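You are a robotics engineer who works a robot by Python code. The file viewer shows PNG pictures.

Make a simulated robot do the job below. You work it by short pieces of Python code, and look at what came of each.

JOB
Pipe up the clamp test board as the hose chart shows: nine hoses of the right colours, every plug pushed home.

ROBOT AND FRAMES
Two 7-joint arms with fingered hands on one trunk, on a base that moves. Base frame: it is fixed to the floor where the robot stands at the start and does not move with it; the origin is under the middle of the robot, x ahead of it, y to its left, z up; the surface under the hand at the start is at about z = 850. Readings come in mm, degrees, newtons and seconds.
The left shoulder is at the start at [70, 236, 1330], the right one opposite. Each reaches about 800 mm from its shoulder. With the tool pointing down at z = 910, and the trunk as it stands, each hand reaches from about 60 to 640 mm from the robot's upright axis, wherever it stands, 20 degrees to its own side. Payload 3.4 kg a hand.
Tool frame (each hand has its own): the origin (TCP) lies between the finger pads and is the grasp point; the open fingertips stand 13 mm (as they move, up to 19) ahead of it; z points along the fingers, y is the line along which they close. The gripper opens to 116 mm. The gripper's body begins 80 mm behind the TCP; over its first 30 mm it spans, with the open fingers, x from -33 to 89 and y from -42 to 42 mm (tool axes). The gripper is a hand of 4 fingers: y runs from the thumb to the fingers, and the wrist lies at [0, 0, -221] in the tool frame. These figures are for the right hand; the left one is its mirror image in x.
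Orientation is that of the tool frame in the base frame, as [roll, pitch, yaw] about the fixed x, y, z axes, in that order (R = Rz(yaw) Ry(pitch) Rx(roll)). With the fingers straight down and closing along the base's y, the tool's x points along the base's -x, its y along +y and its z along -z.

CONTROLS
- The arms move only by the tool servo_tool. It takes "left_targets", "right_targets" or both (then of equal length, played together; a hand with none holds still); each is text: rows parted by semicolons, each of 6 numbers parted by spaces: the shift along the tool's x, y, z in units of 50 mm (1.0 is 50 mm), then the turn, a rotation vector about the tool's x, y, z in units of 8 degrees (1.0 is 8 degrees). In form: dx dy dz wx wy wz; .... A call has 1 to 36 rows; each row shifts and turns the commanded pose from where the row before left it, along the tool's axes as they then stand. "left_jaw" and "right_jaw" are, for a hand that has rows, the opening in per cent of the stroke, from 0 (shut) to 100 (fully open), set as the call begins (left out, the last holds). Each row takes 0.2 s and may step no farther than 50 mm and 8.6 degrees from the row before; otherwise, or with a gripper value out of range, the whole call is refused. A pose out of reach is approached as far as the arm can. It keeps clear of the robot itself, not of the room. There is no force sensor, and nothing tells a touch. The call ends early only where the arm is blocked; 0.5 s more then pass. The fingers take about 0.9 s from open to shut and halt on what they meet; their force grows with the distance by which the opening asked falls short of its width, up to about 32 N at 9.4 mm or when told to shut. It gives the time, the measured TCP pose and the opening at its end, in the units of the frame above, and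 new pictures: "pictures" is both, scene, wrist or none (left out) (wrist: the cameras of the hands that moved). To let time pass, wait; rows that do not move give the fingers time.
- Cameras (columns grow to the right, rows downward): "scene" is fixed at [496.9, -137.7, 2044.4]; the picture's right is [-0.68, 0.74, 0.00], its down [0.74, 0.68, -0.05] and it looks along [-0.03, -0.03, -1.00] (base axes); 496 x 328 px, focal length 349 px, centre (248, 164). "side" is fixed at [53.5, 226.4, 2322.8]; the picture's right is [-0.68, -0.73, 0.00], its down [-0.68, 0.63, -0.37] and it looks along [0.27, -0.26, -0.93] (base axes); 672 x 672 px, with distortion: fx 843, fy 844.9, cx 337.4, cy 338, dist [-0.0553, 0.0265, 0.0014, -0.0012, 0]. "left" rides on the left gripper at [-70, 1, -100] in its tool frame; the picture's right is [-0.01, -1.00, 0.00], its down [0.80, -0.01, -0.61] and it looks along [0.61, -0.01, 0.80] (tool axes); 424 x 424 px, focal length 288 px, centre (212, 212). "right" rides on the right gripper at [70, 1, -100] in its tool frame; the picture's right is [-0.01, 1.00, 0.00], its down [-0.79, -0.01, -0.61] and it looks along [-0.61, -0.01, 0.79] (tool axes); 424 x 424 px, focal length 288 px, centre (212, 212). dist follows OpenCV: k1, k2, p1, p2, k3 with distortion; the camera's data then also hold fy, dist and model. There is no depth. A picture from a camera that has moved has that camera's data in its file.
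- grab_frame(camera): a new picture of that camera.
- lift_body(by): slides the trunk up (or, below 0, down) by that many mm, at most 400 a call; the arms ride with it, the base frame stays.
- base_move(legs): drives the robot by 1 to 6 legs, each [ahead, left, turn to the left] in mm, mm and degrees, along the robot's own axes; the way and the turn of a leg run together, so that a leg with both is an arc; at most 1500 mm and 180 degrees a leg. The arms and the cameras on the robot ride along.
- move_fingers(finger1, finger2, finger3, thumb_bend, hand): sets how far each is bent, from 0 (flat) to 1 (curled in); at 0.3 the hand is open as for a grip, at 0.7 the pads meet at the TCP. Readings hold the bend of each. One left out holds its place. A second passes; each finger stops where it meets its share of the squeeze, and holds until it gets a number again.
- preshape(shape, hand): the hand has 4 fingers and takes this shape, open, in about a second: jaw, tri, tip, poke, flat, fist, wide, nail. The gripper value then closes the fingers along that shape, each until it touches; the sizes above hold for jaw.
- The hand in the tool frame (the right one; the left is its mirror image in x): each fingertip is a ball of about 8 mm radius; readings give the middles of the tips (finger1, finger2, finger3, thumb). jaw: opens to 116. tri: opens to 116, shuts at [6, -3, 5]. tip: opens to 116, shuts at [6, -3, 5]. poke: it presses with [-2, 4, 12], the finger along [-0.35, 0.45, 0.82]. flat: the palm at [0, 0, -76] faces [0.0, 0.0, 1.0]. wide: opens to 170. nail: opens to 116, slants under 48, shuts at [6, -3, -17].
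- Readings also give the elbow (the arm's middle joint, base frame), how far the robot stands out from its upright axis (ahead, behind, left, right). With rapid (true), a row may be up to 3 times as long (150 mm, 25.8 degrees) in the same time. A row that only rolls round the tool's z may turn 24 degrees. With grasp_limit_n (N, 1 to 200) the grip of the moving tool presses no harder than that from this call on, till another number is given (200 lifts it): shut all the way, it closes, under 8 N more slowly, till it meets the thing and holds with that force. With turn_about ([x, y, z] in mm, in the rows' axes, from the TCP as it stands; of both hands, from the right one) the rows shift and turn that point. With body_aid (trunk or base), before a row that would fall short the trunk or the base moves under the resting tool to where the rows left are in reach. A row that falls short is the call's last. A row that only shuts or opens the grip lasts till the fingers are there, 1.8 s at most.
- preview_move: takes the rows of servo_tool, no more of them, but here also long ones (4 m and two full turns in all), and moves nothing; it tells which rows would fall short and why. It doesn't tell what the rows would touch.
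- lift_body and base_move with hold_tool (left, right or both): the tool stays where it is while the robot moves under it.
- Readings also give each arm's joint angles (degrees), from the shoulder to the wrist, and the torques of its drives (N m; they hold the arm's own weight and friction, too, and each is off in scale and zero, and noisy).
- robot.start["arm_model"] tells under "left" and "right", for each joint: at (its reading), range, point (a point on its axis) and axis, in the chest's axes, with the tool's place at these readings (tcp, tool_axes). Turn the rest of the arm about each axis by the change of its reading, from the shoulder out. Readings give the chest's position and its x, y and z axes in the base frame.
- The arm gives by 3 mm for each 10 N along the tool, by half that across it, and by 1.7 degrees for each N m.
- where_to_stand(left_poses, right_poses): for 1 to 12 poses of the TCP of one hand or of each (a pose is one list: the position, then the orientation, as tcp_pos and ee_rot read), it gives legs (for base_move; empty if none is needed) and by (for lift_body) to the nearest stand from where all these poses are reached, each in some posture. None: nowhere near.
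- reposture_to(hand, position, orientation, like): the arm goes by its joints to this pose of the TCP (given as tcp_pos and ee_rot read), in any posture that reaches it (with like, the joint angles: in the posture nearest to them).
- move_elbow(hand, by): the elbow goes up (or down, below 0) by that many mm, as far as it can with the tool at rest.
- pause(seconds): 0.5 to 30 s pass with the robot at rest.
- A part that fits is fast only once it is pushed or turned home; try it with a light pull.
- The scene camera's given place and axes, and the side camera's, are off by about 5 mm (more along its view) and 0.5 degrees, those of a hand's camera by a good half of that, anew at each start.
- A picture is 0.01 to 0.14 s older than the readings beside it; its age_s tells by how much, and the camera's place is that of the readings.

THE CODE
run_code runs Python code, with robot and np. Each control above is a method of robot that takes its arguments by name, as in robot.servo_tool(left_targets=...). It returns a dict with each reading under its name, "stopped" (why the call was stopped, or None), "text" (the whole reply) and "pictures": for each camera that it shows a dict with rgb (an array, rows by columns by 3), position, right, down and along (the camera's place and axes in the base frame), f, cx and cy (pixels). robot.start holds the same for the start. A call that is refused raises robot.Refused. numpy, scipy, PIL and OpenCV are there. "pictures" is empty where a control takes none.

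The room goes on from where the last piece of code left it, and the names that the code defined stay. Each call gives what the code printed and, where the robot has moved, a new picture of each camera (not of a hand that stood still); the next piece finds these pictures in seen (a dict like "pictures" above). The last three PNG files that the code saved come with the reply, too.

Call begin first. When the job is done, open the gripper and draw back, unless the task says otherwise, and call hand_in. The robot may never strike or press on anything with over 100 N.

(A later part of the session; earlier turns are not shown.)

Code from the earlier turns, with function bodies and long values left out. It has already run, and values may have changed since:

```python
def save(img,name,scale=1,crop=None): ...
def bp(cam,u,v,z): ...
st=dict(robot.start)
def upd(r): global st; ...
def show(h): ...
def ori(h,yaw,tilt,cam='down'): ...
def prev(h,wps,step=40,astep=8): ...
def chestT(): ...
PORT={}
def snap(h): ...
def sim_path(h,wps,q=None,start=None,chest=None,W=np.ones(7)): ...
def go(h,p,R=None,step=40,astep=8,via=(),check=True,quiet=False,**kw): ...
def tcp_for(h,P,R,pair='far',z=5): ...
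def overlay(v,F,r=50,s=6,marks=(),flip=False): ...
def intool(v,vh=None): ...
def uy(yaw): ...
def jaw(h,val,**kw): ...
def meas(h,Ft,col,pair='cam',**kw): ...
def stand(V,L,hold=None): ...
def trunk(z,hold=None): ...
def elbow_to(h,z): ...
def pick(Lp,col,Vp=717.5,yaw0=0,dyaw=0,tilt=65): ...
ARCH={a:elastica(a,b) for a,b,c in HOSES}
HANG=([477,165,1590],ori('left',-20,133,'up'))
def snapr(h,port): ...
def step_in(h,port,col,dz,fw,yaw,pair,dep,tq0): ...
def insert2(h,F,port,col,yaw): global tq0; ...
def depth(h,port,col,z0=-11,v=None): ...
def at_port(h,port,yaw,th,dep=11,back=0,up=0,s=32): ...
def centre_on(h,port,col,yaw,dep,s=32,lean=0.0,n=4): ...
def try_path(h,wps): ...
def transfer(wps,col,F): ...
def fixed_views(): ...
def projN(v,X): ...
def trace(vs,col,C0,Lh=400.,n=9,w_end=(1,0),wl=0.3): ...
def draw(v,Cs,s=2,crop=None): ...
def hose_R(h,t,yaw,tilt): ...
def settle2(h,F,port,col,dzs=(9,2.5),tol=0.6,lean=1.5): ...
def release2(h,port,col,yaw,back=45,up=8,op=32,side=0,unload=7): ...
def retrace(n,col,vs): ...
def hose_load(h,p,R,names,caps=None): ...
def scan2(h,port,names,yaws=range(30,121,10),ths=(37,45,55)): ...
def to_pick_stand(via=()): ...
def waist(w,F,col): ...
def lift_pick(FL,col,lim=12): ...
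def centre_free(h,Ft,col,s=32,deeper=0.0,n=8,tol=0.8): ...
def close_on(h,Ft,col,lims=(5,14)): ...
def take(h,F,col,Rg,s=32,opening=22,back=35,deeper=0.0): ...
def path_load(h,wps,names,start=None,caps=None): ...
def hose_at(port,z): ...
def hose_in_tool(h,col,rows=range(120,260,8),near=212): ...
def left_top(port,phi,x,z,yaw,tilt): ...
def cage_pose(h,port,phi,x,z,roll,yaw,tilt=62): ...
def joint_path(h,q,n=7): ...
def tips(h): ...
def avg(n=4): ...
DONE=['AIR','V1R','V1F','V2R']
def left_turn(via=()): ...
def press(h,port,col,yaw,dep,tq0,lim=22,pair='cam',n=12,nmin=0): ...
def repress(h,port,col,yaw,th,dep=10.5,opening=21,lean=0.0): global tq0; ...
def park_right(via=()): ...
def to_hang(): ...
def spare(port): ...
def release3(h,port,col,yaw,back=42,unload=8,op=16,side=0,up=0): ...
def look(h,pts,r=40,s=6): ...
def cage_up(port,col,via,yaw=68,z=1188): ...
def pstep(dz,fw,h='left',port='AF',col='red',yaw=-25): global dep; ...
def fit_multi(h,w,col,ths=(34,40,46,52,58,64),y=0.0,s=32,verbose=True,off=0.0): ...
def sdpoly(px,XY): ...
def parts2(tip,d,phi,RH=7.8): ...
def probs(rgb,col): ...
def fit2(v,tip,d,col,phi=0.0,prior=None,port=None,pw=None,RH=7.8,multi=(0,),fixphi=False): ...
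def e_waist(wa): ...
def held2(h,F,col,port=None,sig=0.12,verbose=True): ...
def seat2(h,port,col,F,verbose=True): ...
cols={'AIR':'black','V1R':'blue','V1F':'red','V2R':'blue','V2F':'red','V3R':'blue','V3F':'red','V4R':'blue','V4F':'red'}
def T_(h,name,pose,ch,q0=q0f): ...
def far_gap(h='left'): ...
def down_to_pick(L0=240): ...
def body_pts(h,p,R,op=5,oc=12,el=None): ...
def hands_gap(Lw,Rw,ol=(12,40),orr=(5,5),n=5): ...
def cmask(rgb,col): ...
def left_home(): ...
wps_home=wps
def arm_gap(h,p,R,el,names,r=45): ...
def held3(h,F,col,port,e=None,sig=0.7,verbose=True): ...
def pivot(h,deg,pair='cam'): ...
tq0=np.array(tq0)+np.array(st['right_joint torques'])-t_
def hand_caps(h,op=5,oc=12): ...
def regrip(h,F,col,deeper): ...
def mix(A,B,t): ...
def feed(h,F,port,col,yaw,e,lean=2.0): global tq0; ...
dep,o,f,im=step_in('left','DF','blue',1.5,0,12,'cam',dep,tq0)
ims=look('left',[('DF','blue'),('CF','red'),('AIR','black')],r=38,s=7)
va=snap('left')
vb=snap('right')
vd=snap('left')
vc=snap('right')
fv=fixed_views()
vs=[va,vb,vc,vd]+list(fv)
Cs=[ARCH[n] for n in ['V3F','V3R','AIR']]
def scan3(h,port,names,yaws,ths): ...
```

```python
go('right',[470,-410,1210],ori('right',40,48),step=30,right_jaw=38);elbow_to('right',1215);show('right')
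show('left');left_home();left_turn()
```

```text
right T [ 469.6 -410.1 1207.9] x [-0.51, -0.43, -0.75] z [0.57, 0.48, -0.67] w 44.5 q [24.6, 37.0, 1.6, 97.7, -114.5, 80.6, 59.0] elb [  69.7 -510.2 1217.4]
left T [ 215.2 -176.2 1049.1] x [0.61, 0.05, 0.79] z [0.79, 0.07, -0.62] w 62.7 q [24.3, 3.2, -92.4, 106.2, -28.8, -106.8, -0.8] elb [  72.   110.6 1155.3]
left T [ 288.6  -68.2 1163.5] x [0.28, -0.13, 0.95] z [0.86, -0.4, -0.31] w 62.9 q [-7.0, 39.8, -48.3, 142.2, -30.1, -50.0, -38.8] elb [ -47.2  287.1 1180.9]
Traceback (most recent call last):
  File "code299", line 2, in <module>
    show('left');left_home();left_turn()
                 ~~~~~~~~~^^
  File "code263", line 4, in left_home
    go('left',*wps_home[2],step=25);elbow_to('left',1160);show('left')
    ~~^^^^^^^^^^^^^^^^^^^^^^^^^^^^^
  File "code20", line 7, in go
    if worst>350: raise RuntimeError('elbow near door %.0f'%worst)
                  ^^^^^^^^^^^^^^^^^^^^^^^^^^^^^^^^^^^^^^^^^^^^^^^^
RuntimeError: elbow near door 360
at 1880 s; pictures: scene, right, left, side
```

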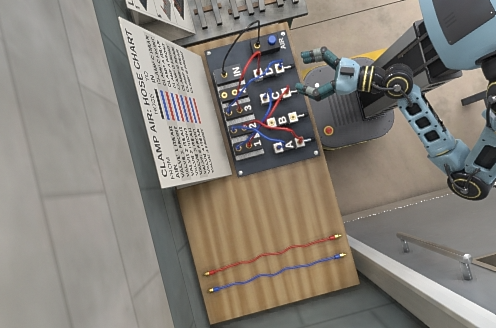

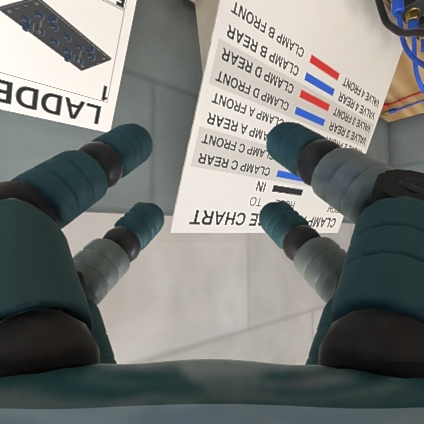

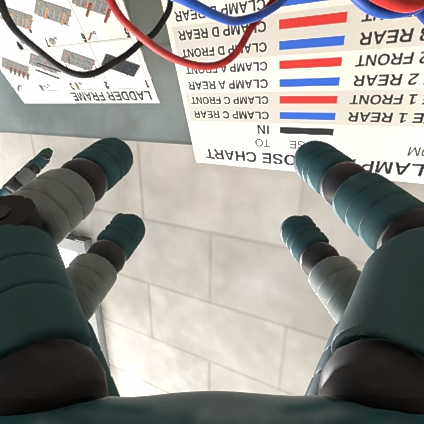

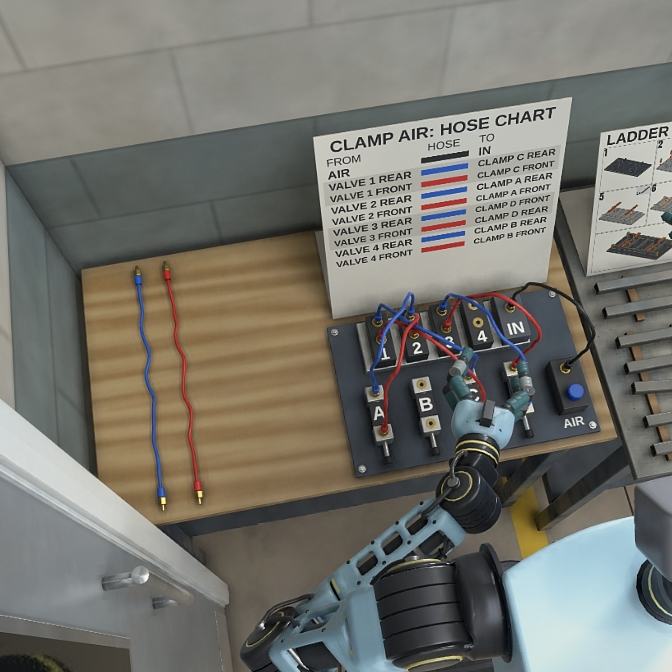

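```python
elbow_to('left',1140);show('left')
go('left',[345,-5,1178],ori('left',-24,72),step=25);elbow_to('left',1145)
go('left',*wps_home[2],step=25);elbow_to('left',1150);show('left')
go('left',*wps_home[3],step=25,left_jaw=38);elbow_to('left',1140);show('left');left_turn()
```

```text
left T [ 288.7  -68.4 1163.4] x [0.28, -0.13, 0.95] z [0.86, -0.4, -0.31] w 62.9 q [-18.9, 29.3, -38.4, 142.2, -25.4, -43.9, -54.9] elb [ -99.   244.5 1162.5]
left T [ 401.    62.9 1191.8] x [0.29, -0.11, 0.95] z [0.88, -0.36, -0.31] w 62.9 q [-12.5, 26.8, -4.8, 133.2, 24.8, -42.4, -87.2] elb [ -65.8  248.3 1158.3]
left T [ 470.4  182.7 1174.8] x [0.5, -0.0, 0.87] z [0.87, 0.01, -0.5] w 42.7 q [3.8, 15.3, 3.9, 119.2, 12.3, -62.8, -84.9] elb [   5.4  201.4 1142. ]
['F 0.0  cap0 z0 | gap 99 chart 150']
left T [ 479.9  186.3 1165.2] x [-0.35, 0.0, -0.94] z [0.94, 0.0, -0.35] w 42.8 q [-0.8, 10.6, 5.7, 116.0, 11.7, -45.9, 90.1] elb [ -15.8  179.1 1137.8]
at 1892 s; pictures: scene, left, side
```

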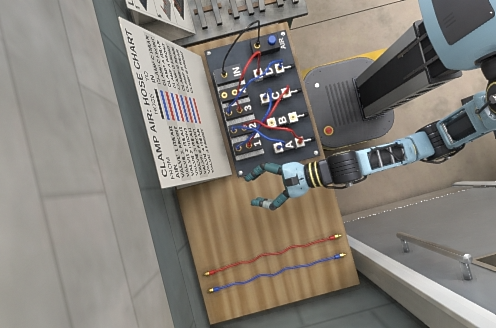

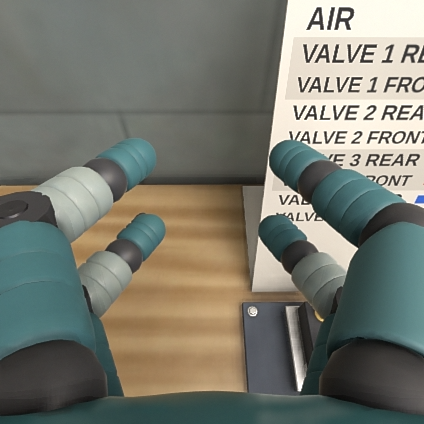

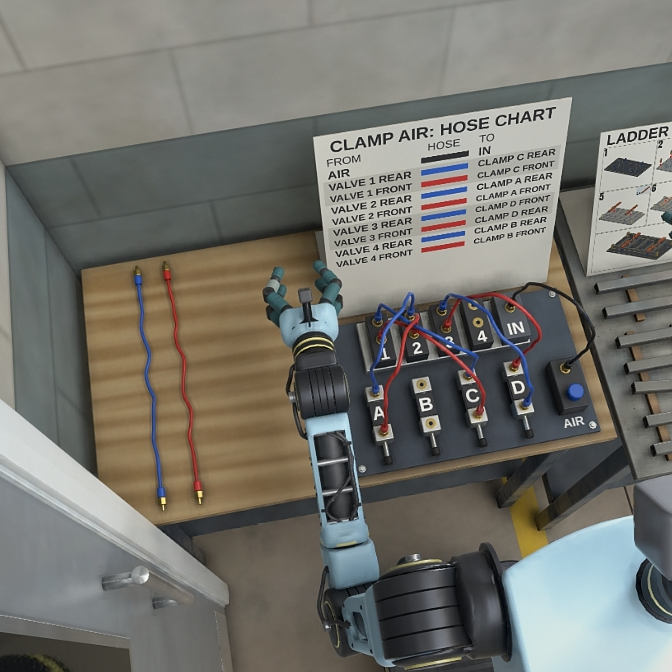

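```python
import inspect
show('left');show('right');print(chestT()[0])
```

```text
left T [ 479.9  186.3 1165.2] x [-0.35, 0.0, -0.94] z [0.94, 0.0, -0.35] w 42.8 q [-0.8, 10.6, 5.7, 116.0, 11.7, -45.9, 90.1] elb [ -15.8  179.1 1137.8]
right T [ 470.7 -409.2 1209.3] x [-0.51, -0.43, -0.75] z [0.57, 0.47, -0.67] w 44.5 q [24.7, 37.1, 1.5, 97.7, -114.5, 80.7, 59.0] elb [  71.5 -511.7 1217.7]
[-109.7 -109.4 1403.7]
at 1892 s; pictures: none, as the robot has not moved
```

```python
stand(15,-40,'right');show('left');show('right')
a,b=fixed_views();save(a['rgb'],'side.png',1.6)
```

```text
stand [  16.2  -40.2 1404.4]
left T [ 605.3  255.  1165.7] x [-0.34, 0.0, -0.94] z [0.94, 0.0, -0.34] w 42.8 q [-0.8, 10.6, 5.8, 115.8, 11.8, -45.4, 89.9] elb [ 108.3  249.3 1135.9]
right T [ 472.3 -411.3 1208.8] x [-0.51, -0.43, -0.75] z [0.57, 0.48, -0.67] w 44.5 q [-4.5, 39.4, 31.9, 115.6, -102.1, 88.0, 53.0] elb [  87.4 -462.6 1205.1]
at 1895 s; pictures: scene, left, side, side.png
```

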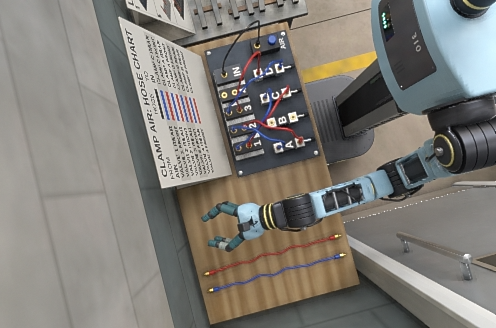

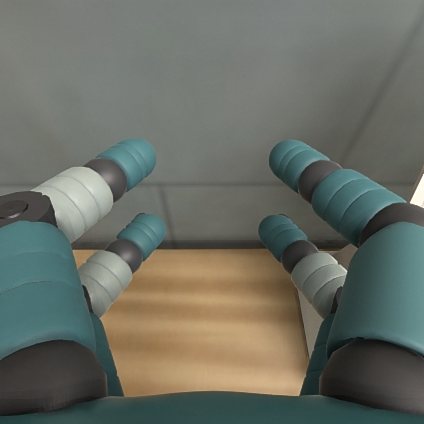

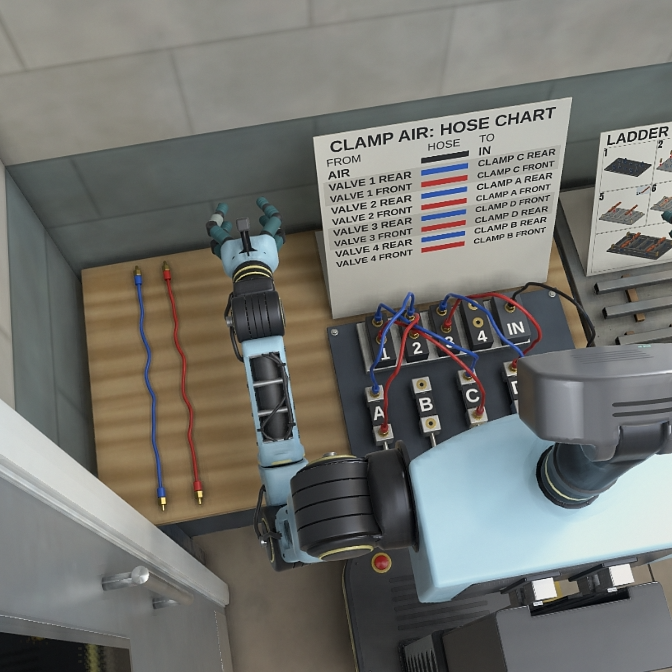

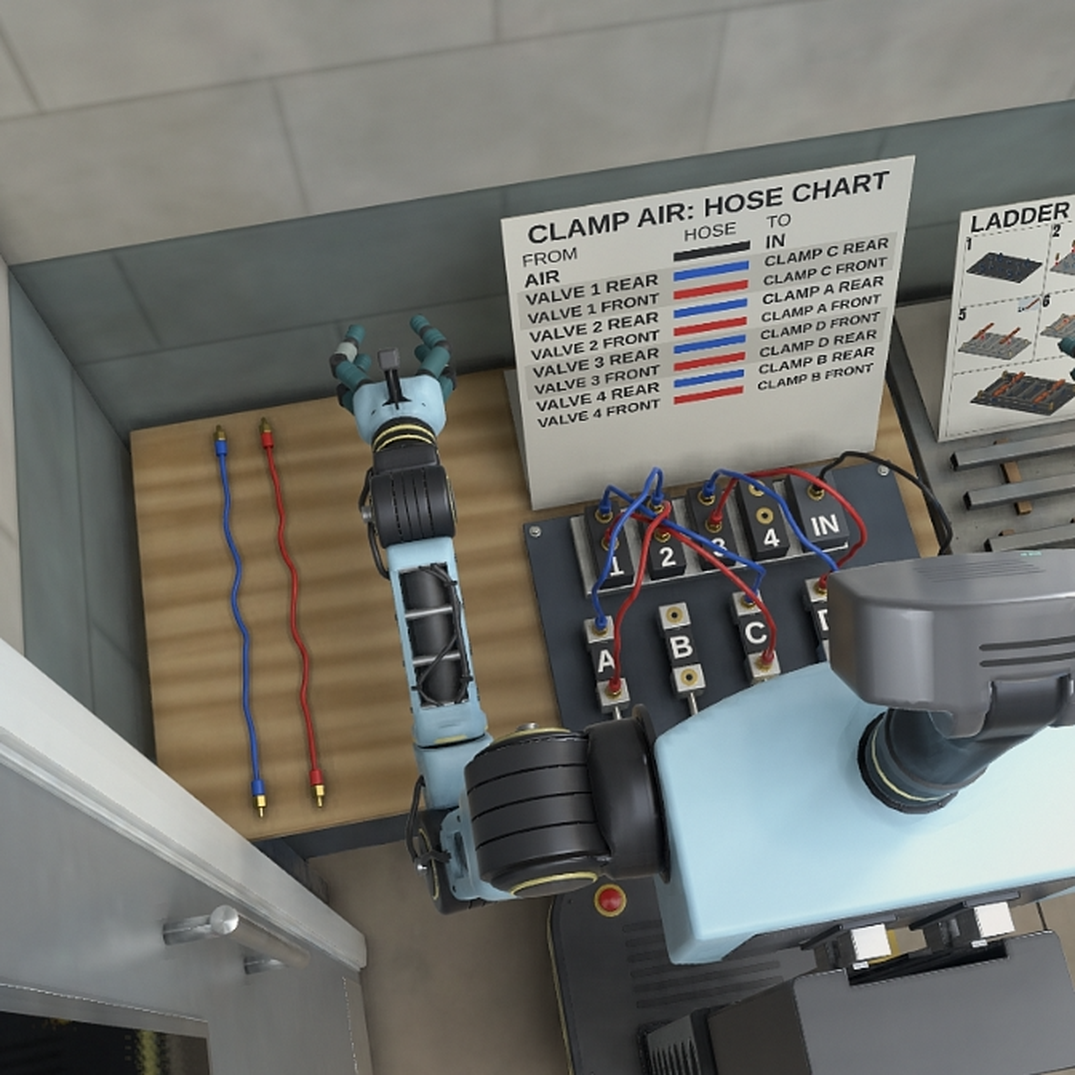

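```python
trunk(1228,'right');show('left');show('right');print(chestT()[0])
a,b=fixed_views()
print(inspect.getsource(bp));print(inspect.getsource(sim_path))
for nm,u in (('blue',(220.5/1.6,426/1.6)),('red',(264.5/1.6,419/1.6))):
    print(nm,bp(a,u,857))
for dy in (0,5,10):
    d=uy(0);tip=np.array([717.5,485,857.2]);R=ori('left',dy,65,'up');pg=tcp_for('left',tip-32*d+[0,0,1],R,'far',4.5)
    o=sim_path('left',[(pg+[0,0,45],R),(pg,R)]);print(dy,[ (np.round(e).tolist(),np.round(q).tolist()) for q,e,_ in o][-1], prev('left',[(pg+[0,0,45],R),(pg,R)])[:200])
```

```text
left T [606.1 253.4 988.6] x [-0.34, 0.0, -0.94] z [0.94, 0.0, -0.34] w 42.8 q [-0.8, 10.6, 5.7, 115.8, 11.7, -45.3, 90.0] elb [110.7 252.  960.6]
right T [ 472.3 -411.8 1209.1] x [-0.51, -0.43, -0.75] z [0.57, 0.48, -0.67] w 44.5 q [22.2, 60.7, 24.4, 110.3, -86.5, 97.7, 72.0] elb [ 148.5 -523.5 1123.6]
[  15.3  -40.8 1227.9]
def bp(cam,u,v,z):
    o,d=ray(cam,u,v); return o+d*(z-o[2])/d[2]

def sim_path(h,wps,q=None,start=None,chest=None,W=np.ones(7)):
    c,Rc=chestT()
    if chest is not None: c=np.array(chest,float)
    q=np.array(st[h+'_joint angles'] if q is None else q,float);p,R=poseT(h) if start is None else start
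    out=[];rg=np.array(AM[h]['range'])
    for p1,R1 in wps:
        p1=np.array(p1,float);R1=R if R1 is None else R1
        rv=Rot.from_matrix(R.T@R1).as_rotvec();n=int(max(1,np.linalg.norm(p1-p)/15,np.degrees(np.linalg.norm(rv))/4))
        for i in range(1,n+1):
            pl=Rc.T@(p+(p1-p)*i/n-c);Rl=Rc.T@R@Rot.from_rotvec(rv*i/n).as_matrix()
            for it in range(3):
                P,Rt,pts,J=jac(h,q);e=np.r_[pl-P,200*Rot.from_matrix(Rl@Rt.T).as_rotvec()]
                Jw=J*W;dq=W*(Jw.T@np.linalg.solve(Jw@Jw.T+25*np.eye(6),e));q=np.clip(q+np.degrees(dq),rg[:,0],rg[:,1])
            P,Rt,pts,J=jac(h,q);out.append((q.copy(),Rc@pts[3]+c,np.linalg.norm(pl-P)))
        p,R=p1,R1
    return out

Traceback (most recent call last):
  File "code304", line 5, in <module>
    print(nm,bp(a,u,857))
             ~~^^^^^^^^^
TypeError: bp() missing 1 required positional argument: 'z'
at 1899 s; pictures: scene, left, side
```

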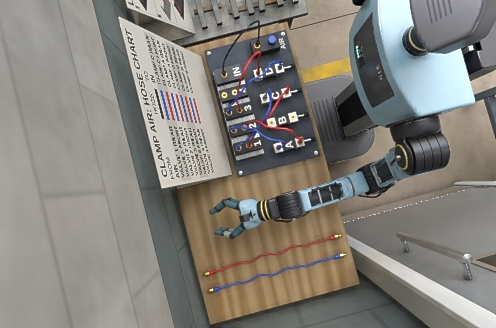

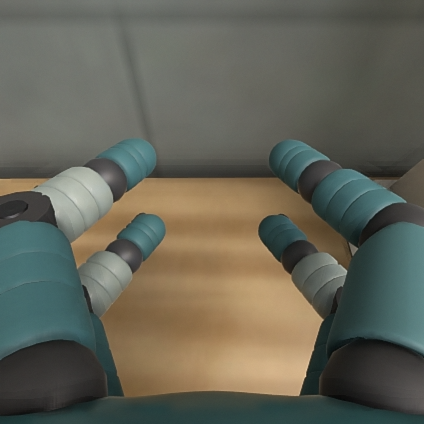

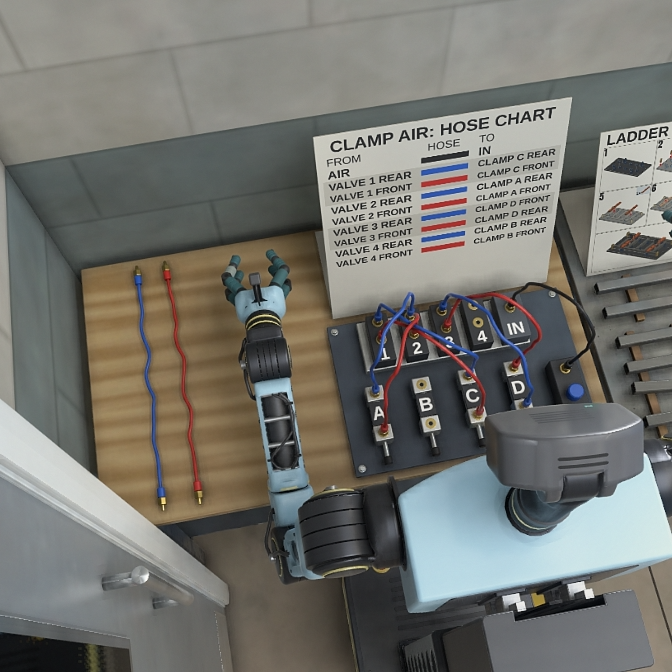

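```python
for nm,u in (('blue',(220.5/1.6,426/1.6)),('red',(264.5/1.6,419/1.6))):
    print(nm,bp(a,*u,857))
for dy in (0,5,10):
    d=uy(0);tip=np.array([717.5,485,857.2]);R=ori('left',dy,65,'up');pg=tcp_for('left',tip-32*d+[0,0,1],R,'far',4.5)
    o=sim_path('left',[(pg+[0,0,45],R),(pg,R)]);print(dy,[ (np.round(e).tolist(),np.round(q).tolist()) for q,e,_ in o][-1], prev('left',[(pg+[0,0,45],R),(pg,R)])[:200])
```

```text
blue [714.3 481.5 857. ]
red [714.4 427.6 857. ]
0 ([230.0, 343.0, 1049.0], [32.0, 33.0, 4.0, 41.0, 81.0, -29.0, 26.0]) every row is in reach
left fingertips at the last pose, as now bent (base frame): [[870.0, 47.0, 892.0], [857.0, 55.0, 858.0], [824.0, 5.0, 858.0], [837.0, -3.0, 891.0]]
5 ([221.0, 342.0, 1040.0], [29.0, 33.0, 2.0, 47.0, 71.0, -24.0, 42.0]) every row is in reach
left fingertips at the last pose, as now bent (base frame): [[868.0, 49.0, 892.0], [854.0, 57.0, 858.0], [826.0, 4.0, 858.0], [840.0, -3.0, 891.0]]
10 ([216.0, 337.0, 1033.0], [27.0, 31.0, 2.0, 51.0, 54.0, -20.0, 60.0]) every row is in reach
left fingertips at the last pose, as now bent (base frame): [[866.0, 52.0, 892.0], [852.0, 58.0, 858.0], [828.0, 3.0, 858.0], [842.0, -3.0, 892.0]]
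at 1899 s; pictures: scene, side
```

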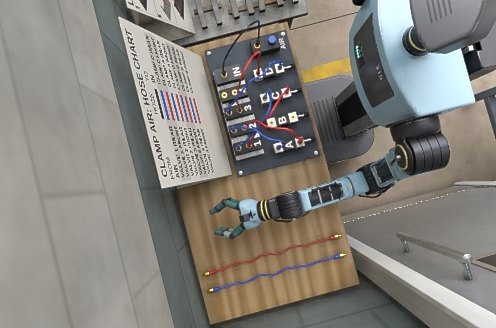

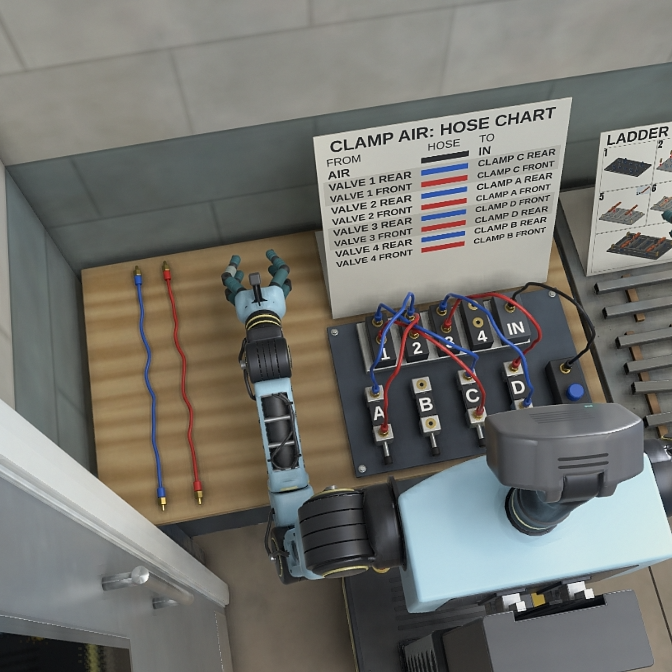

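```python
FL,ims=pick(483,'blue',Vp=716.5);show('left')
save(np.hstack(ims),'p.png')
```

```text
Traceback (most recent call last):
  File "code306", line 1, in <module>
    FL,ims=pick(483,'blue',Vp=716.5);show('left')
           ~~~~^^^^^^^^^^^^^^^^^^^^^
  File "code70", line 9, in pick
    go('left',pg+[0,0,45],R,step=30,left_jaw=19,grasp_limit_n=200)
    ~~^^^^^^^^^^^^^^^^^^^^^^^^^^^^^^^^^^^^^^^^^^^^^^^^^^^^^^^^^^^^
  File "code20", line 7, in go
    if worst>350: raise RuntimeError('elbow near door %.0f'%worst)
                  ^^^^^^^^^^^^^^^^^^^^^^^^^^^^^^^^^^^^^^^^^^^^^^^^
RuntimeError: elbow near door 360
at 1899 s; pictures: none, as the robot has not moved
```

```python
tip=np.array([716.5,483,857.2]);R=ori('left',0,65,'up');pg=tcp_for('left',tip-32*uy(0)+[0,0,1],R,'far',4.5);print(pg)
for wps in ([(pg+[0,0,45],R)],[(np.array([690,300,950]),R),(pg+[0,0,45],R)],[(np.array([690,300,950]),ori('left',10,65,'up')),(pg+[0,0,45],ori('left',10,65,'up')),(pg+[0,0,45],R)]):
    o=sim_path('left',wps);print([np.round(e).astype(int).tolist() for q,e,_ in o][::2], np.round(o[-1][0]))
```

```text
[688.5 483.  877.3]
[[115, 257, 962], [123, 277, 969], [131, 296, 977], [140, 314, 987], [150, 331, 998], [163, 345, 1011], [178, 355, 1025], [198, 360, 1040]] [ 27.  37.   2.  54.  71. -31.  46.]
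[[125, 252, 962], [151, 262, 970], [177, 271, 981], [190, 284, 991], [190, 302, 998], [190, 318, 1007], [193, 333, 1017], [197, 346, 1028], [206, 354, 1039]] [ 27.  36.   4.  54.  69. -32.  45.]
[[126, 243, 961], [153, 236, 965], [182, 230, 974], [197, 238, 981], [196, 257, 985], [197, 277, 991], [198, 296, 999], [200, 314, 1009], [204, 331, 1021], [206, 354, 1039]] [ 27.  37.   1.  54.  71. -31.  46.]
at 1899 s; pictures: none, as the robot has not moved
```

```python
go('left',pg+[0,-30,48],R,via=[(np.array([690,300,950]),R)],step=25,left_jaw=19,grasp_limit_n=200);show('left')
elbow_to('left',1005);show('left')
o=sim_path('left',[(pg+[0,0,45],R),(pg,R)]);print([np.round(e).astype(int).tolist() for q,e,_ in o])
```

```text
Traceback (most recent call last):
  File "code308", line 1, in <module>
    go('left',pg+[0,-30,48],R,via=[(np.array([690,300,950]),R)],step=25,left_jaw=19,grasp_limit_n=200);show('left')
    ~~^^^^^^^^^^^^^^^^^^^^^^^^^^^^^^^^^^^^^^^^^^^^^^^^^^^^^^^^^^^^^^^^^^^^^^^^^^^^^^^^^^^^^^^^^^^^^^^^
  File "code20", line 7, in go
    if worst>350: raise RuntimeError('elbow near door %.0f'%worst)
                  ^^^^^^^^^^^^^^^^^^^^^^^^^^^^^^^^^^^^^^^^^^^^^^^^
RuntimeError: elbow near door 350
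at 1899 s; pictures: none, as the robot has not moved
```

```python
go('left',pg+[0,-60,48],R,via=[(np.array([690,300,950]),R)],step=25,left_jaw=19,grasp_limit_n=200);show('left')
elbow_to('left',1000);show('left')
o=sim_path('left',[(pg+[0,0,45],R),(pg,R)]);print([np.round(e).astype(int).tolist() for q,e,_ in o])
```

```text
left T [688.  423.8 925.4] x [-0.42, 0.0, -0.91] z [0.91, -0.0, -0.42] w 20.7 q [20.1, 31.9, 4.1, 69.9, 51.7, -32.2, 63.9] elb [ 191.9  339.2 1017.8]
left T [688.  423.8 925.3] x [-0.42, 0.0, -0.91] z [0.91, -0.0, -0.42] w 20.7 q [21.7, 23.3, 15.1, 70.0, 46.8, -38.3, 55.0] elb [ 200.9  311.7 1006.7]
[[210, 318, 1014], [215, 326, 1023], [222, 334, 1033], [225, 331, 1033], [229, 329, 1034], [235, 326, 1037]]
at 1903 s; pictures: scene, left, side
```

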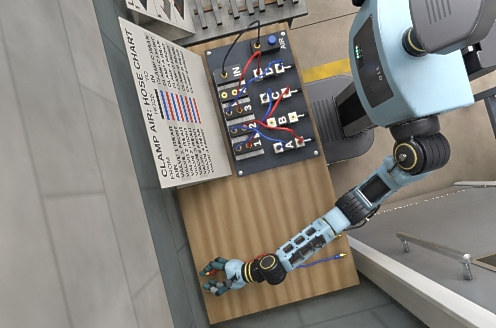

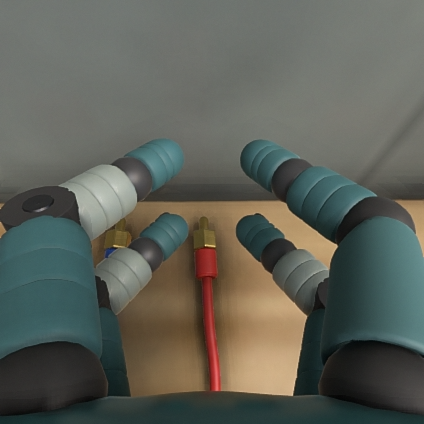

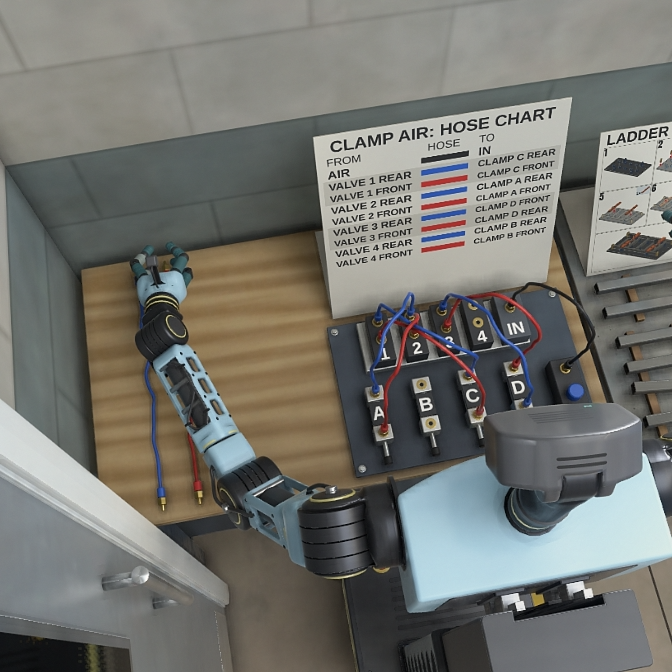

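```python
FL,ims=pick(484,'blue',Vp=717.5);show('left')
save(np.hstack(ims),'p.png')
```

```text
fingers [0.48, 0.62, 0.62, 0.49] [[-19.2, 40.4, 4.7], [18.7, 19.3, 5.1], [18.5, -19.2, 5.0], [-18.3, -39.4, 5.0]]
plug [716.3 482.5 857.2] 0.8 [1.26]
  err [ 1.1  0.4 -0.1]
  in hand: s 32.7  beyond pads 1.8  y 0.4  th 25.4  side lean -0.1  width 64.5 sc [1.23]
     hex -10
left T [685.8 481.4 876.4] x [-0.42, -0.01, -0.91] z [0.91, 0.02, -0.42] w 64.5 q [29.5, 26.6, 17.7, 46.8, 65.8, -33.6, 29.2] elb [ 229.1  324.4 1028.5]
at 1907 s; pictures: scene, left, side, p.png
```

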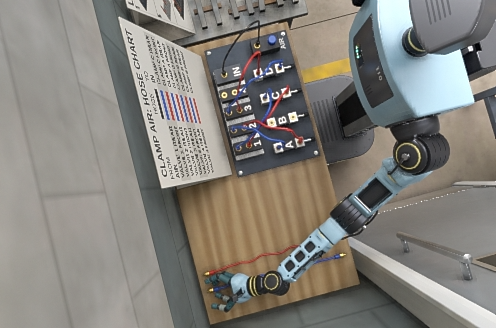

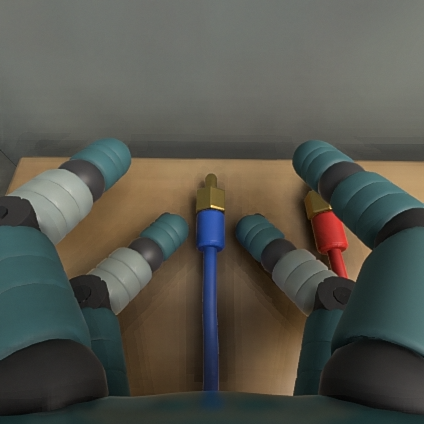

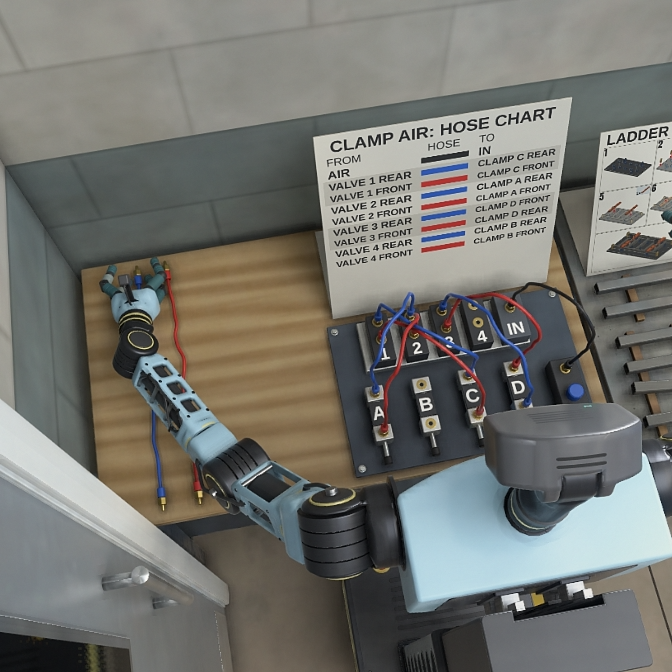

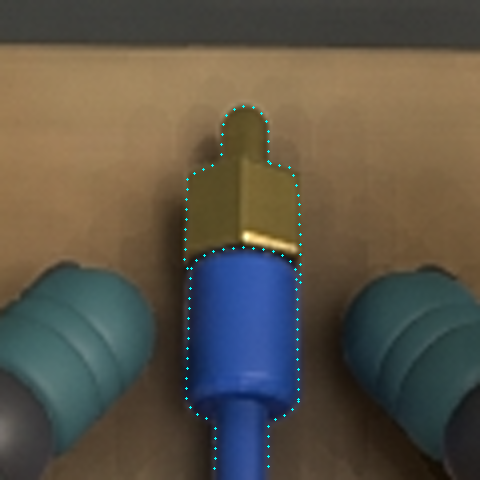

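```python
FL,ims=lift_pick(FL,'blue',20);show('left');print(far_gap())
save(np.hstack(ims),'p.png')
```

```text
grip 5 [0.69, 0.66, 0.68, 0.7] [[-18.5, 9.0, 5.2], [19.7, 13.5, 4.5], [18.9, -12.6, 4.5], [-18.6, -2.8, 4.7]]
  grip 20 [0.7, 0.67, 0.69, 0.7] [[-19.0, 8.3, 4.3], [19.2, 12.2, 5.2], [19.1, -10.3, 4.3], [-18.1, -1.2, 4.1]]
  in hand: s 32.5  beyond pads 1.4  y -0.1  th 26.2  side lean -1.2  width 0.0 sc [1.11]
     hex -9
  waist 9.9
  fingers [0.57, 0.67, 0.68, 0.52] [[-19.4, 26.7, 4.9], [19.0, 12.8, 5.0], [19.1, -10.3, 4.3], [-17.7, -34.5, 5.1]]
  fingers [0.48, 0.67, 0.68, 0.48] [[-19.2, 39.7, 3.6], [19.0, 12.8, 5.0], [19.1, -10.3, 4.3], [-18.4, -39.9, 5.1]]
  in hand: s 32.9  beyond pads 2.2  y -0.5  th 25.8  side lean -1.2  width 64.5 sc [1.14]
     hex -9
  waist 10.4
left T [684.6 481.5 907.2] x [-0.42, -0.01, -0.91] z [0.91, 0.01, -0.42] w 64.5 q [26.6, 27.8, 17.1, 55.5, 59.8, -36.4, 39.7] elb [ 217.2  328.9 1028.8]
23.1
at 1916 s; pictures: scene, left, side, p.png
```

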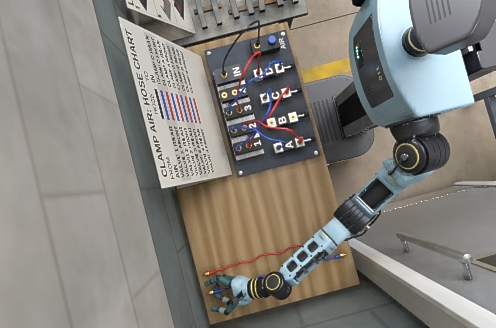

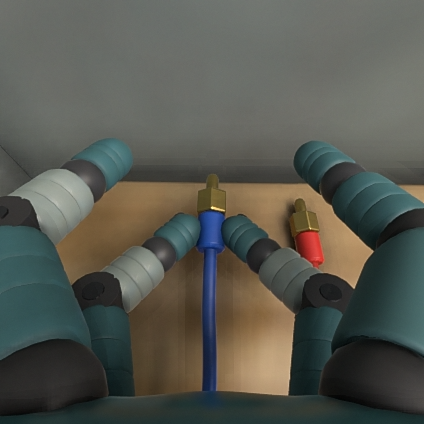

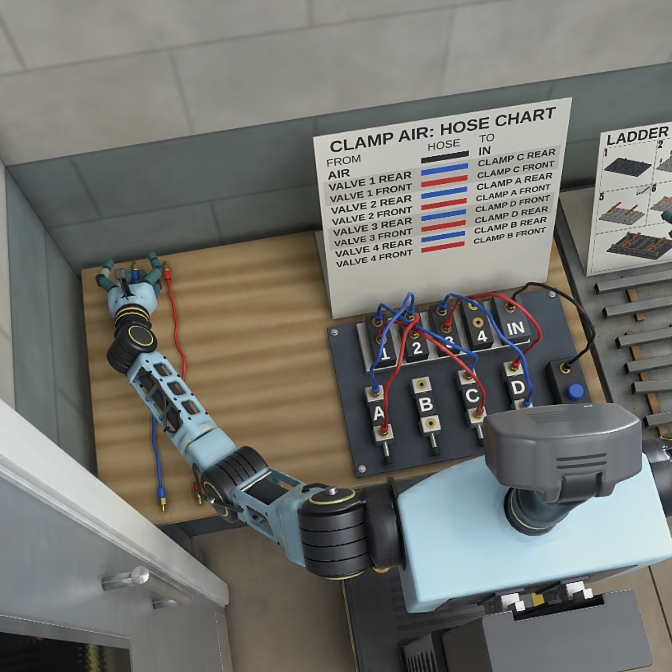

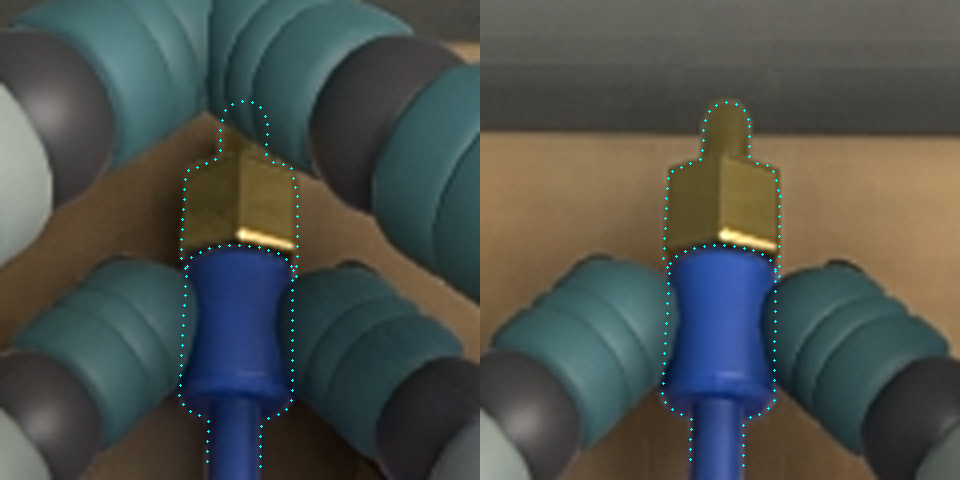

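```python
go('left',[670,478,965],ori('left',0,78,'up'),step=15,astep=4);show('left')
trunk(1415,'right');show('left');print(far_gap())
wps=[([600,470,1270],ori('left',10,105,'up')),([560,455,1370],ori('left',12,120,'up')),([505,300,1420],ori('left',0,125,'up')),HANG]
o=sim_path('left',wps);print([np.round(e).astype(int).tolist() for q,e,_ in o][::3]);print([np.round(q).astype(int).tolist() for q,e,_ in o][::5]);print(prev('left',wps,18,5)[:200])
```

```text
left T [671.  479.  963.9] x [-0.21, -0.0, -0.98] z [0.98, 0.0, -0.21] w 64.6 q [19.3, 25.3, 23.8, 67.9, 71.5, -34.8, 30.7] elb [ 187.5  324.1 1010.3]
left T [ 670.2  478.  1152.7] x [-0.21, -0.0, -0.98] z [0.98, -0.0, -0.21] w 64.6 q [19.5, 24.9, 24.4, 67.9, 71.2, -35.2, 30.3] elb [ 191.2  318.7 1193.2]
23.1
[[183, 316, 1188], [161, 297, 1171], [150, 274, 1160], [148, 251, 1153], [151, 238, 1152], [158, 227, 1152], [138, 213, 1146], [119, 198, 1142], [102, 183, 1141], [93, 178, 1141], [106, 181, 1142], [132, 168, 1146], [161, 152, 1155], [191, 136, 1170]]
[[17, 23, 26, 72, 72, -33, 30], [10, 15, 32, 88, 82, -27, 19], [9, 7, 38, 98, 95, -26, 4], [11, 3, 40, 106, 100, -27, -1], [4, -2, 34, 119, 97, -25, 5], [-3, -7, 27, 130, 93, -24, 9], [-1, -5, 21, 138, 76, -24, 28], [9, -10, 16, 142, 60, -33, 43], [20, -15, 10, 142, 48, -41, 53]]
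every row is in reach
left fingertips at the last pose, as now bent (base frame): [[515.0, -89.0, 1606.0], [509.0, -127.0, 1579.0], [489.0, -141.0, 1578.0], [451.0, -138.0, 1606.0]]
at 1921 s; pictures: scene, left, side
```

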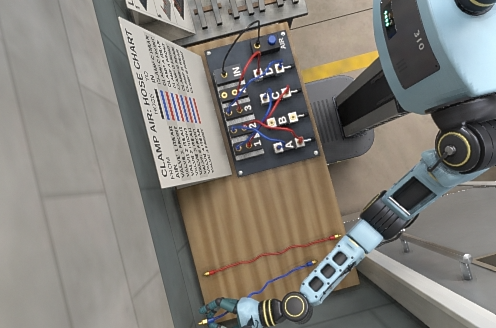

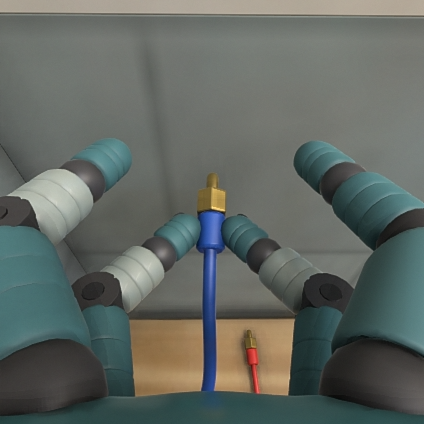

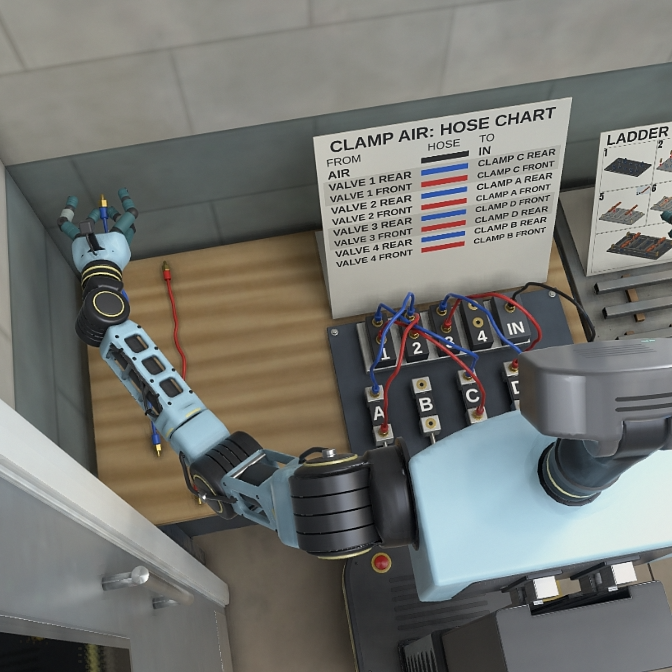

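```python
go('left',*wps[1],via=wps[:1],step=15,astep=4);show('left');print(far_gap())
go('left',*wps[-1],via=wps[2:-1],step=16,astep=5);show('left');print(far_gap())
w,FL=meas('left',FL,'blue','far');print(waist(w,FL,'blue'))
```

```text
left T [ 560.5  456.7 1370.2] x [0.49, 0.11, -0.86] z [0.85, 0.18, 0.5] w 64.6 q [11.5, 2.5, 41.0, 105.7, 100.1, -27.8, -1.6] elb [ 159.1  224.  1151.1]
22.6
left T [ 475.8  164.7 1590.3] x [0.64, -0.23, -0.73] z [0.69, -0.24, 0.69] w 64.6 q [18.7, -10.6, 9.1, 142.9, 47.0, -37.7, 57.4] elb [ 199.2  148.7 1169.6]
22.3
  in hand: s 32.6  beyond pads 2.3  y 0.0  th 29.7  side lean -0.3  width 64.6 sc [0.92]
     hex 4
9.4
at 1932 s; pictures: scene, left, side
```

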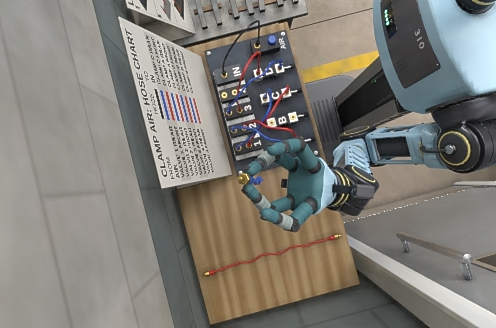

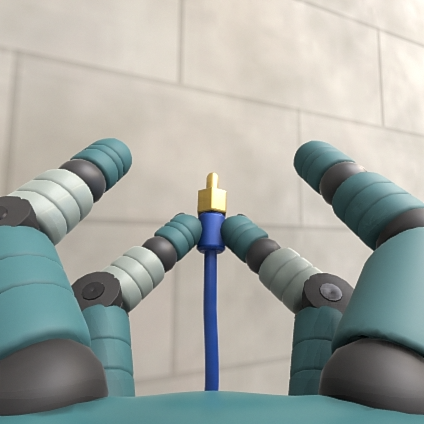

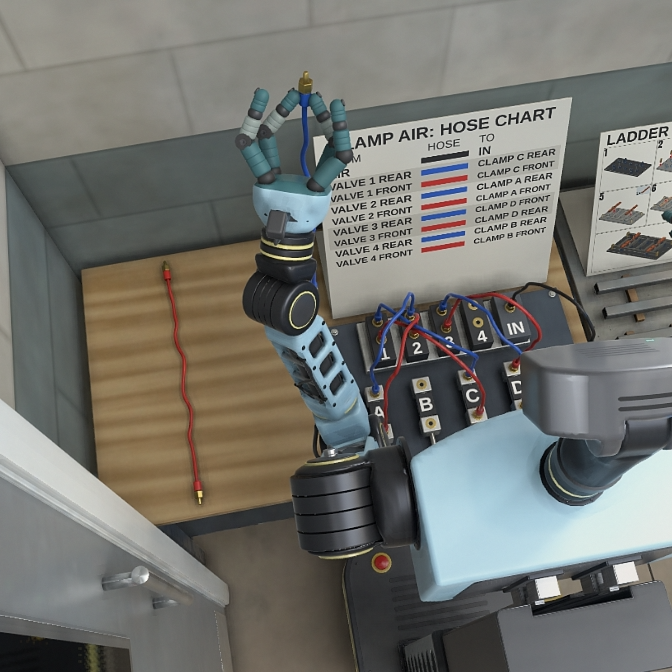

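```python
ims=[overlay(intool(w),FL,50,5)]
for i in range(2):
    upd(robot.pause(seconds=3));w,FL=meas('left',FL,'blue','far');print(waist(w,FL,'blue'),far_gap(),st['left_fingertips'],st['left_bend']);ims.append(overlay(intool(w),FL,50,5))
save(np.hstack(ims),'p.png')
```

```text
in hand: s 32.6  beyond pads 2.7  y -0.0  th 30.7  side lean -0.4  width 64.6 sc [0.94]
     hex 4
9.4 22.3 [[-19.2, 39.7, 3.6], [18.9, 12.0, 4.7], [19.1, -10.3, 4.3], [-18.4, -39.9, 5.1]] [0.48, 0.67, 0.68, 0.48]
  in hand: s 32.6  beyond pads 2.8  y -0.3  th 31.5  side lean -0.8  width 64.6 sc [0.93]
     hex -4
9.4 22.3 [[-19.2, 39.7, 3.6], [18.9, 12.0, 4.7], [19.1, -10.3, 4.3], [-18.4, -39.9, 5.1]] [0.48, 0.67, 0.68, 0.48]
at 1942 s; pictures: scene, side, p.png
```

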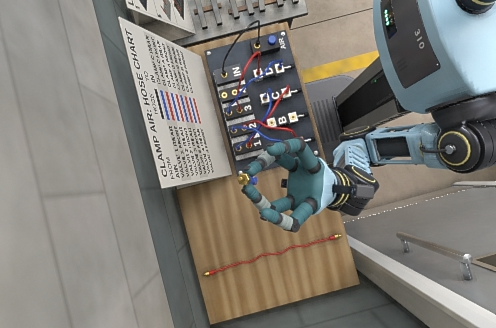

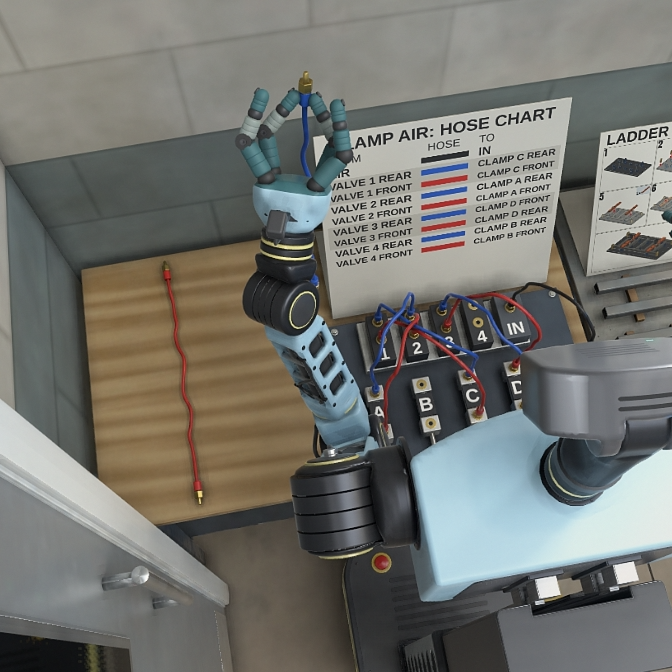

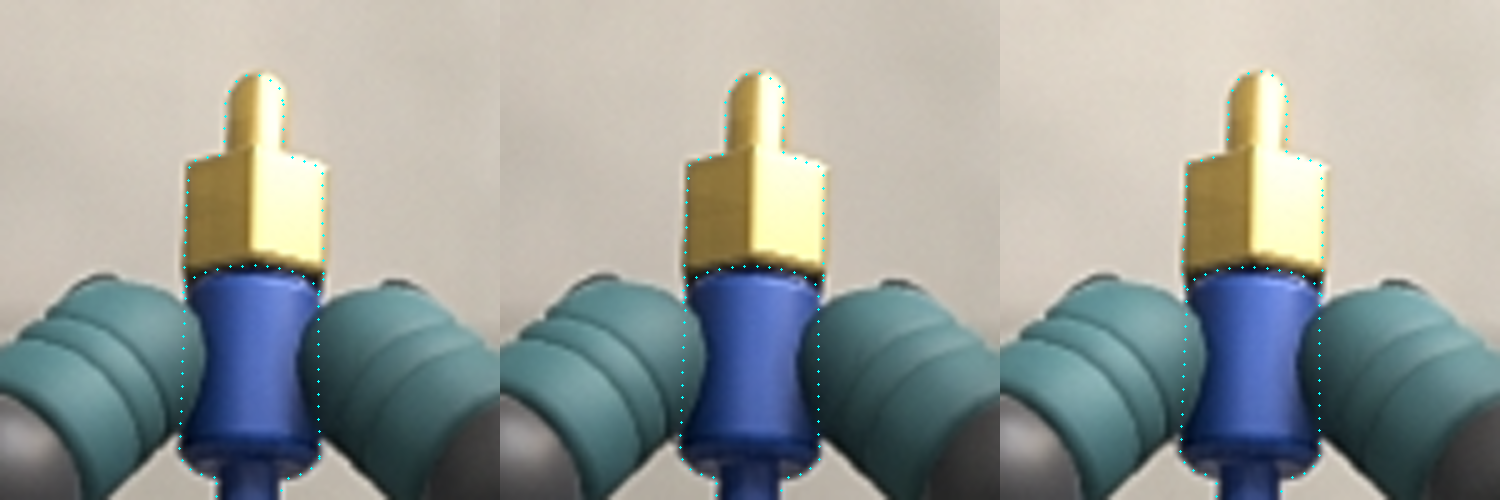

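```python
show('right')
```

```text
right T [ 472.1 -410.8 1209.7] x [-0.51, -0.43, -0.74] z [0.57, 0.48, -0.67] w 44.5 q [-5.6, 38.2, 31.6, 115.2, -103.1, 86.9, 51.3] elb [  83.1 -457.2 1211.3]
at 1942 s; pictures: none, as the robot has not moved
```

```python
scan3('right','V4R',DONE,range(24,75,6),(34,37,40,44,48))
for yaw,th in ((36,40),(42,40),(42,37),(48,40),(54,40),(42,44)):
    R=ori('right',yaw,th);P=lambda up,b=0:(tcp_for('right',PORT['V4R']+[0,0,32+up]-b*uy(yaw),R,'cam',4),R)
    print(yaw,th,path_load('right',[P(110),P(35),P(14),P(-11)],DONE,start=P(215)))
```

```text
V4R right []
  th 34 24:0.3V3F/0.3(-27) 30:0.2V3F/0.2(-19) 36:0.1V3F/0.1(-10) 42:0.2AIR/0.2(-6) 48:0.2AIR/0.2(-9) 54:0.2AIR/0.2(-13) 60:0.3AIR/0.3(-15) 66:0.3AIR/0.3(-16) 72:0.3AIR/0.3(-14)
  th 37 24:0.4V3F/0.4(-31) 30:0.3V3F/0.3(-21) 36:0.2AIR/0.2(-12) 42:0.2AIR/0.2(-9) 48:0.3AIR/0.3(-14) 54:0.4AIR/0.4(-20) 60:0.4AIR/0.4(-23) 66:0.4AIR/0.4(-23) 72:0.4AIR/0.4(-21)
  th 40 24:0.4V3F/0.4(-34) 30:0.3V3F/0.3(-24) 36:0.3AIR/0.3(-13) 42:0.4AIR/0.4(-12) 48:0.4AIR/0.4(-21) 54:0.5AIR/0.5(-28) 60:0.5AIR/0.5(-31) 66:0.5AIR/0.5(-31) 72:0.5AIR/0.5(-27)
  th 44 24:0.5V3F/0.5(-39) 30:0.3V3F/0.4(-27) 36:0.7AIR/0.8(-15) 42:0.8AIR/0.8(-20) 48:0.7AIR/0.7(-31) 54:0.7AIR/0.7(-39) 60:0.7AIR/0.7(-39) 66:0.6AIR/0.6(-40) 72:0.6AIR/0.6(-33)
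  th 48 24:0.5V3F/0.5(-38) 30:0.7AIR/1.3(-29) 36:1.5AIR/1.8(-16) 42:1.6AIR/1.7(-26) 48:1.2AIR/1.2(-39) 54:0.9AIR/0.9(-29) 60:1.0AIR/1.0(-28) 66:0.8AIR/0.8(-33) 72:0.6AIR/0.6(-31)
36 40 ['F 0.0 V3F cap2 z1075 | gap -1 chart 84', 'F 0.1 V3F cap15 z1094 | gap -11 chart 57', 'F 0.1 V3F cap18 z1088 | gap -11 chart 49', 'F 0.3 AIR cap5 z985 | gap -14 chart 40']
42 40 ['F 0.0 V3F cap2 z1077 | gap -2 chart 85', 'F 0.1 V3F cap2 z1075 | gap -4 chart 58', 'F 0.2 AIR cap14 z1042 | gap -8 chart 50', 'F 0.4 AIR cap5 z992 | gap -12 chart 41']
42 37 ['F 0.0 V3F cap2 z1077 | gap -0 chart 84', 'F 0.1 V3F cap2 z1072 | gap -4 chart 57', 'F 0.1 AIR cap14 z1044 | gap -4 chart 49', 'F 0.2 AIR cap14 z1022 | gap -9 chart 40']
48 40 ['F 0.0 V3F cap2 z1079 | gap -1 chart 87', 'F 0.1 AIR cap16 z1080 | gap -9 chart 60', 'F 0.2 AIR cap14 z1042 | gap -11 chart 52', 'F 0.4 AIR cap14 z1005 | gap -21 chart 43']
54 40 ['F 0.0 V3F cap2 z1081 | gap 1 chart 88', 'F 0.2 AIR cap16 z1074 | gap -17 chart 61', 'F 0.2 AIR cap14 z1039 | gap -13 chart 54', 'F 0.5 AIR cap14 z1019 | gap -28 chart 45']
42 44 ['F 0.1 V3F cap2 z1079 | gap -4 chart 87', 'F 0.1 AIR cap14 z1053 | gap -6 chart 60', 'F 0.2 AIR cap5 z1012 | gap -12 chart 52', 'F 0.7 AIR cap5 z982 | gap -20 chart 43']
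at 1942 s; pictures: none, as the robot has not moved
```

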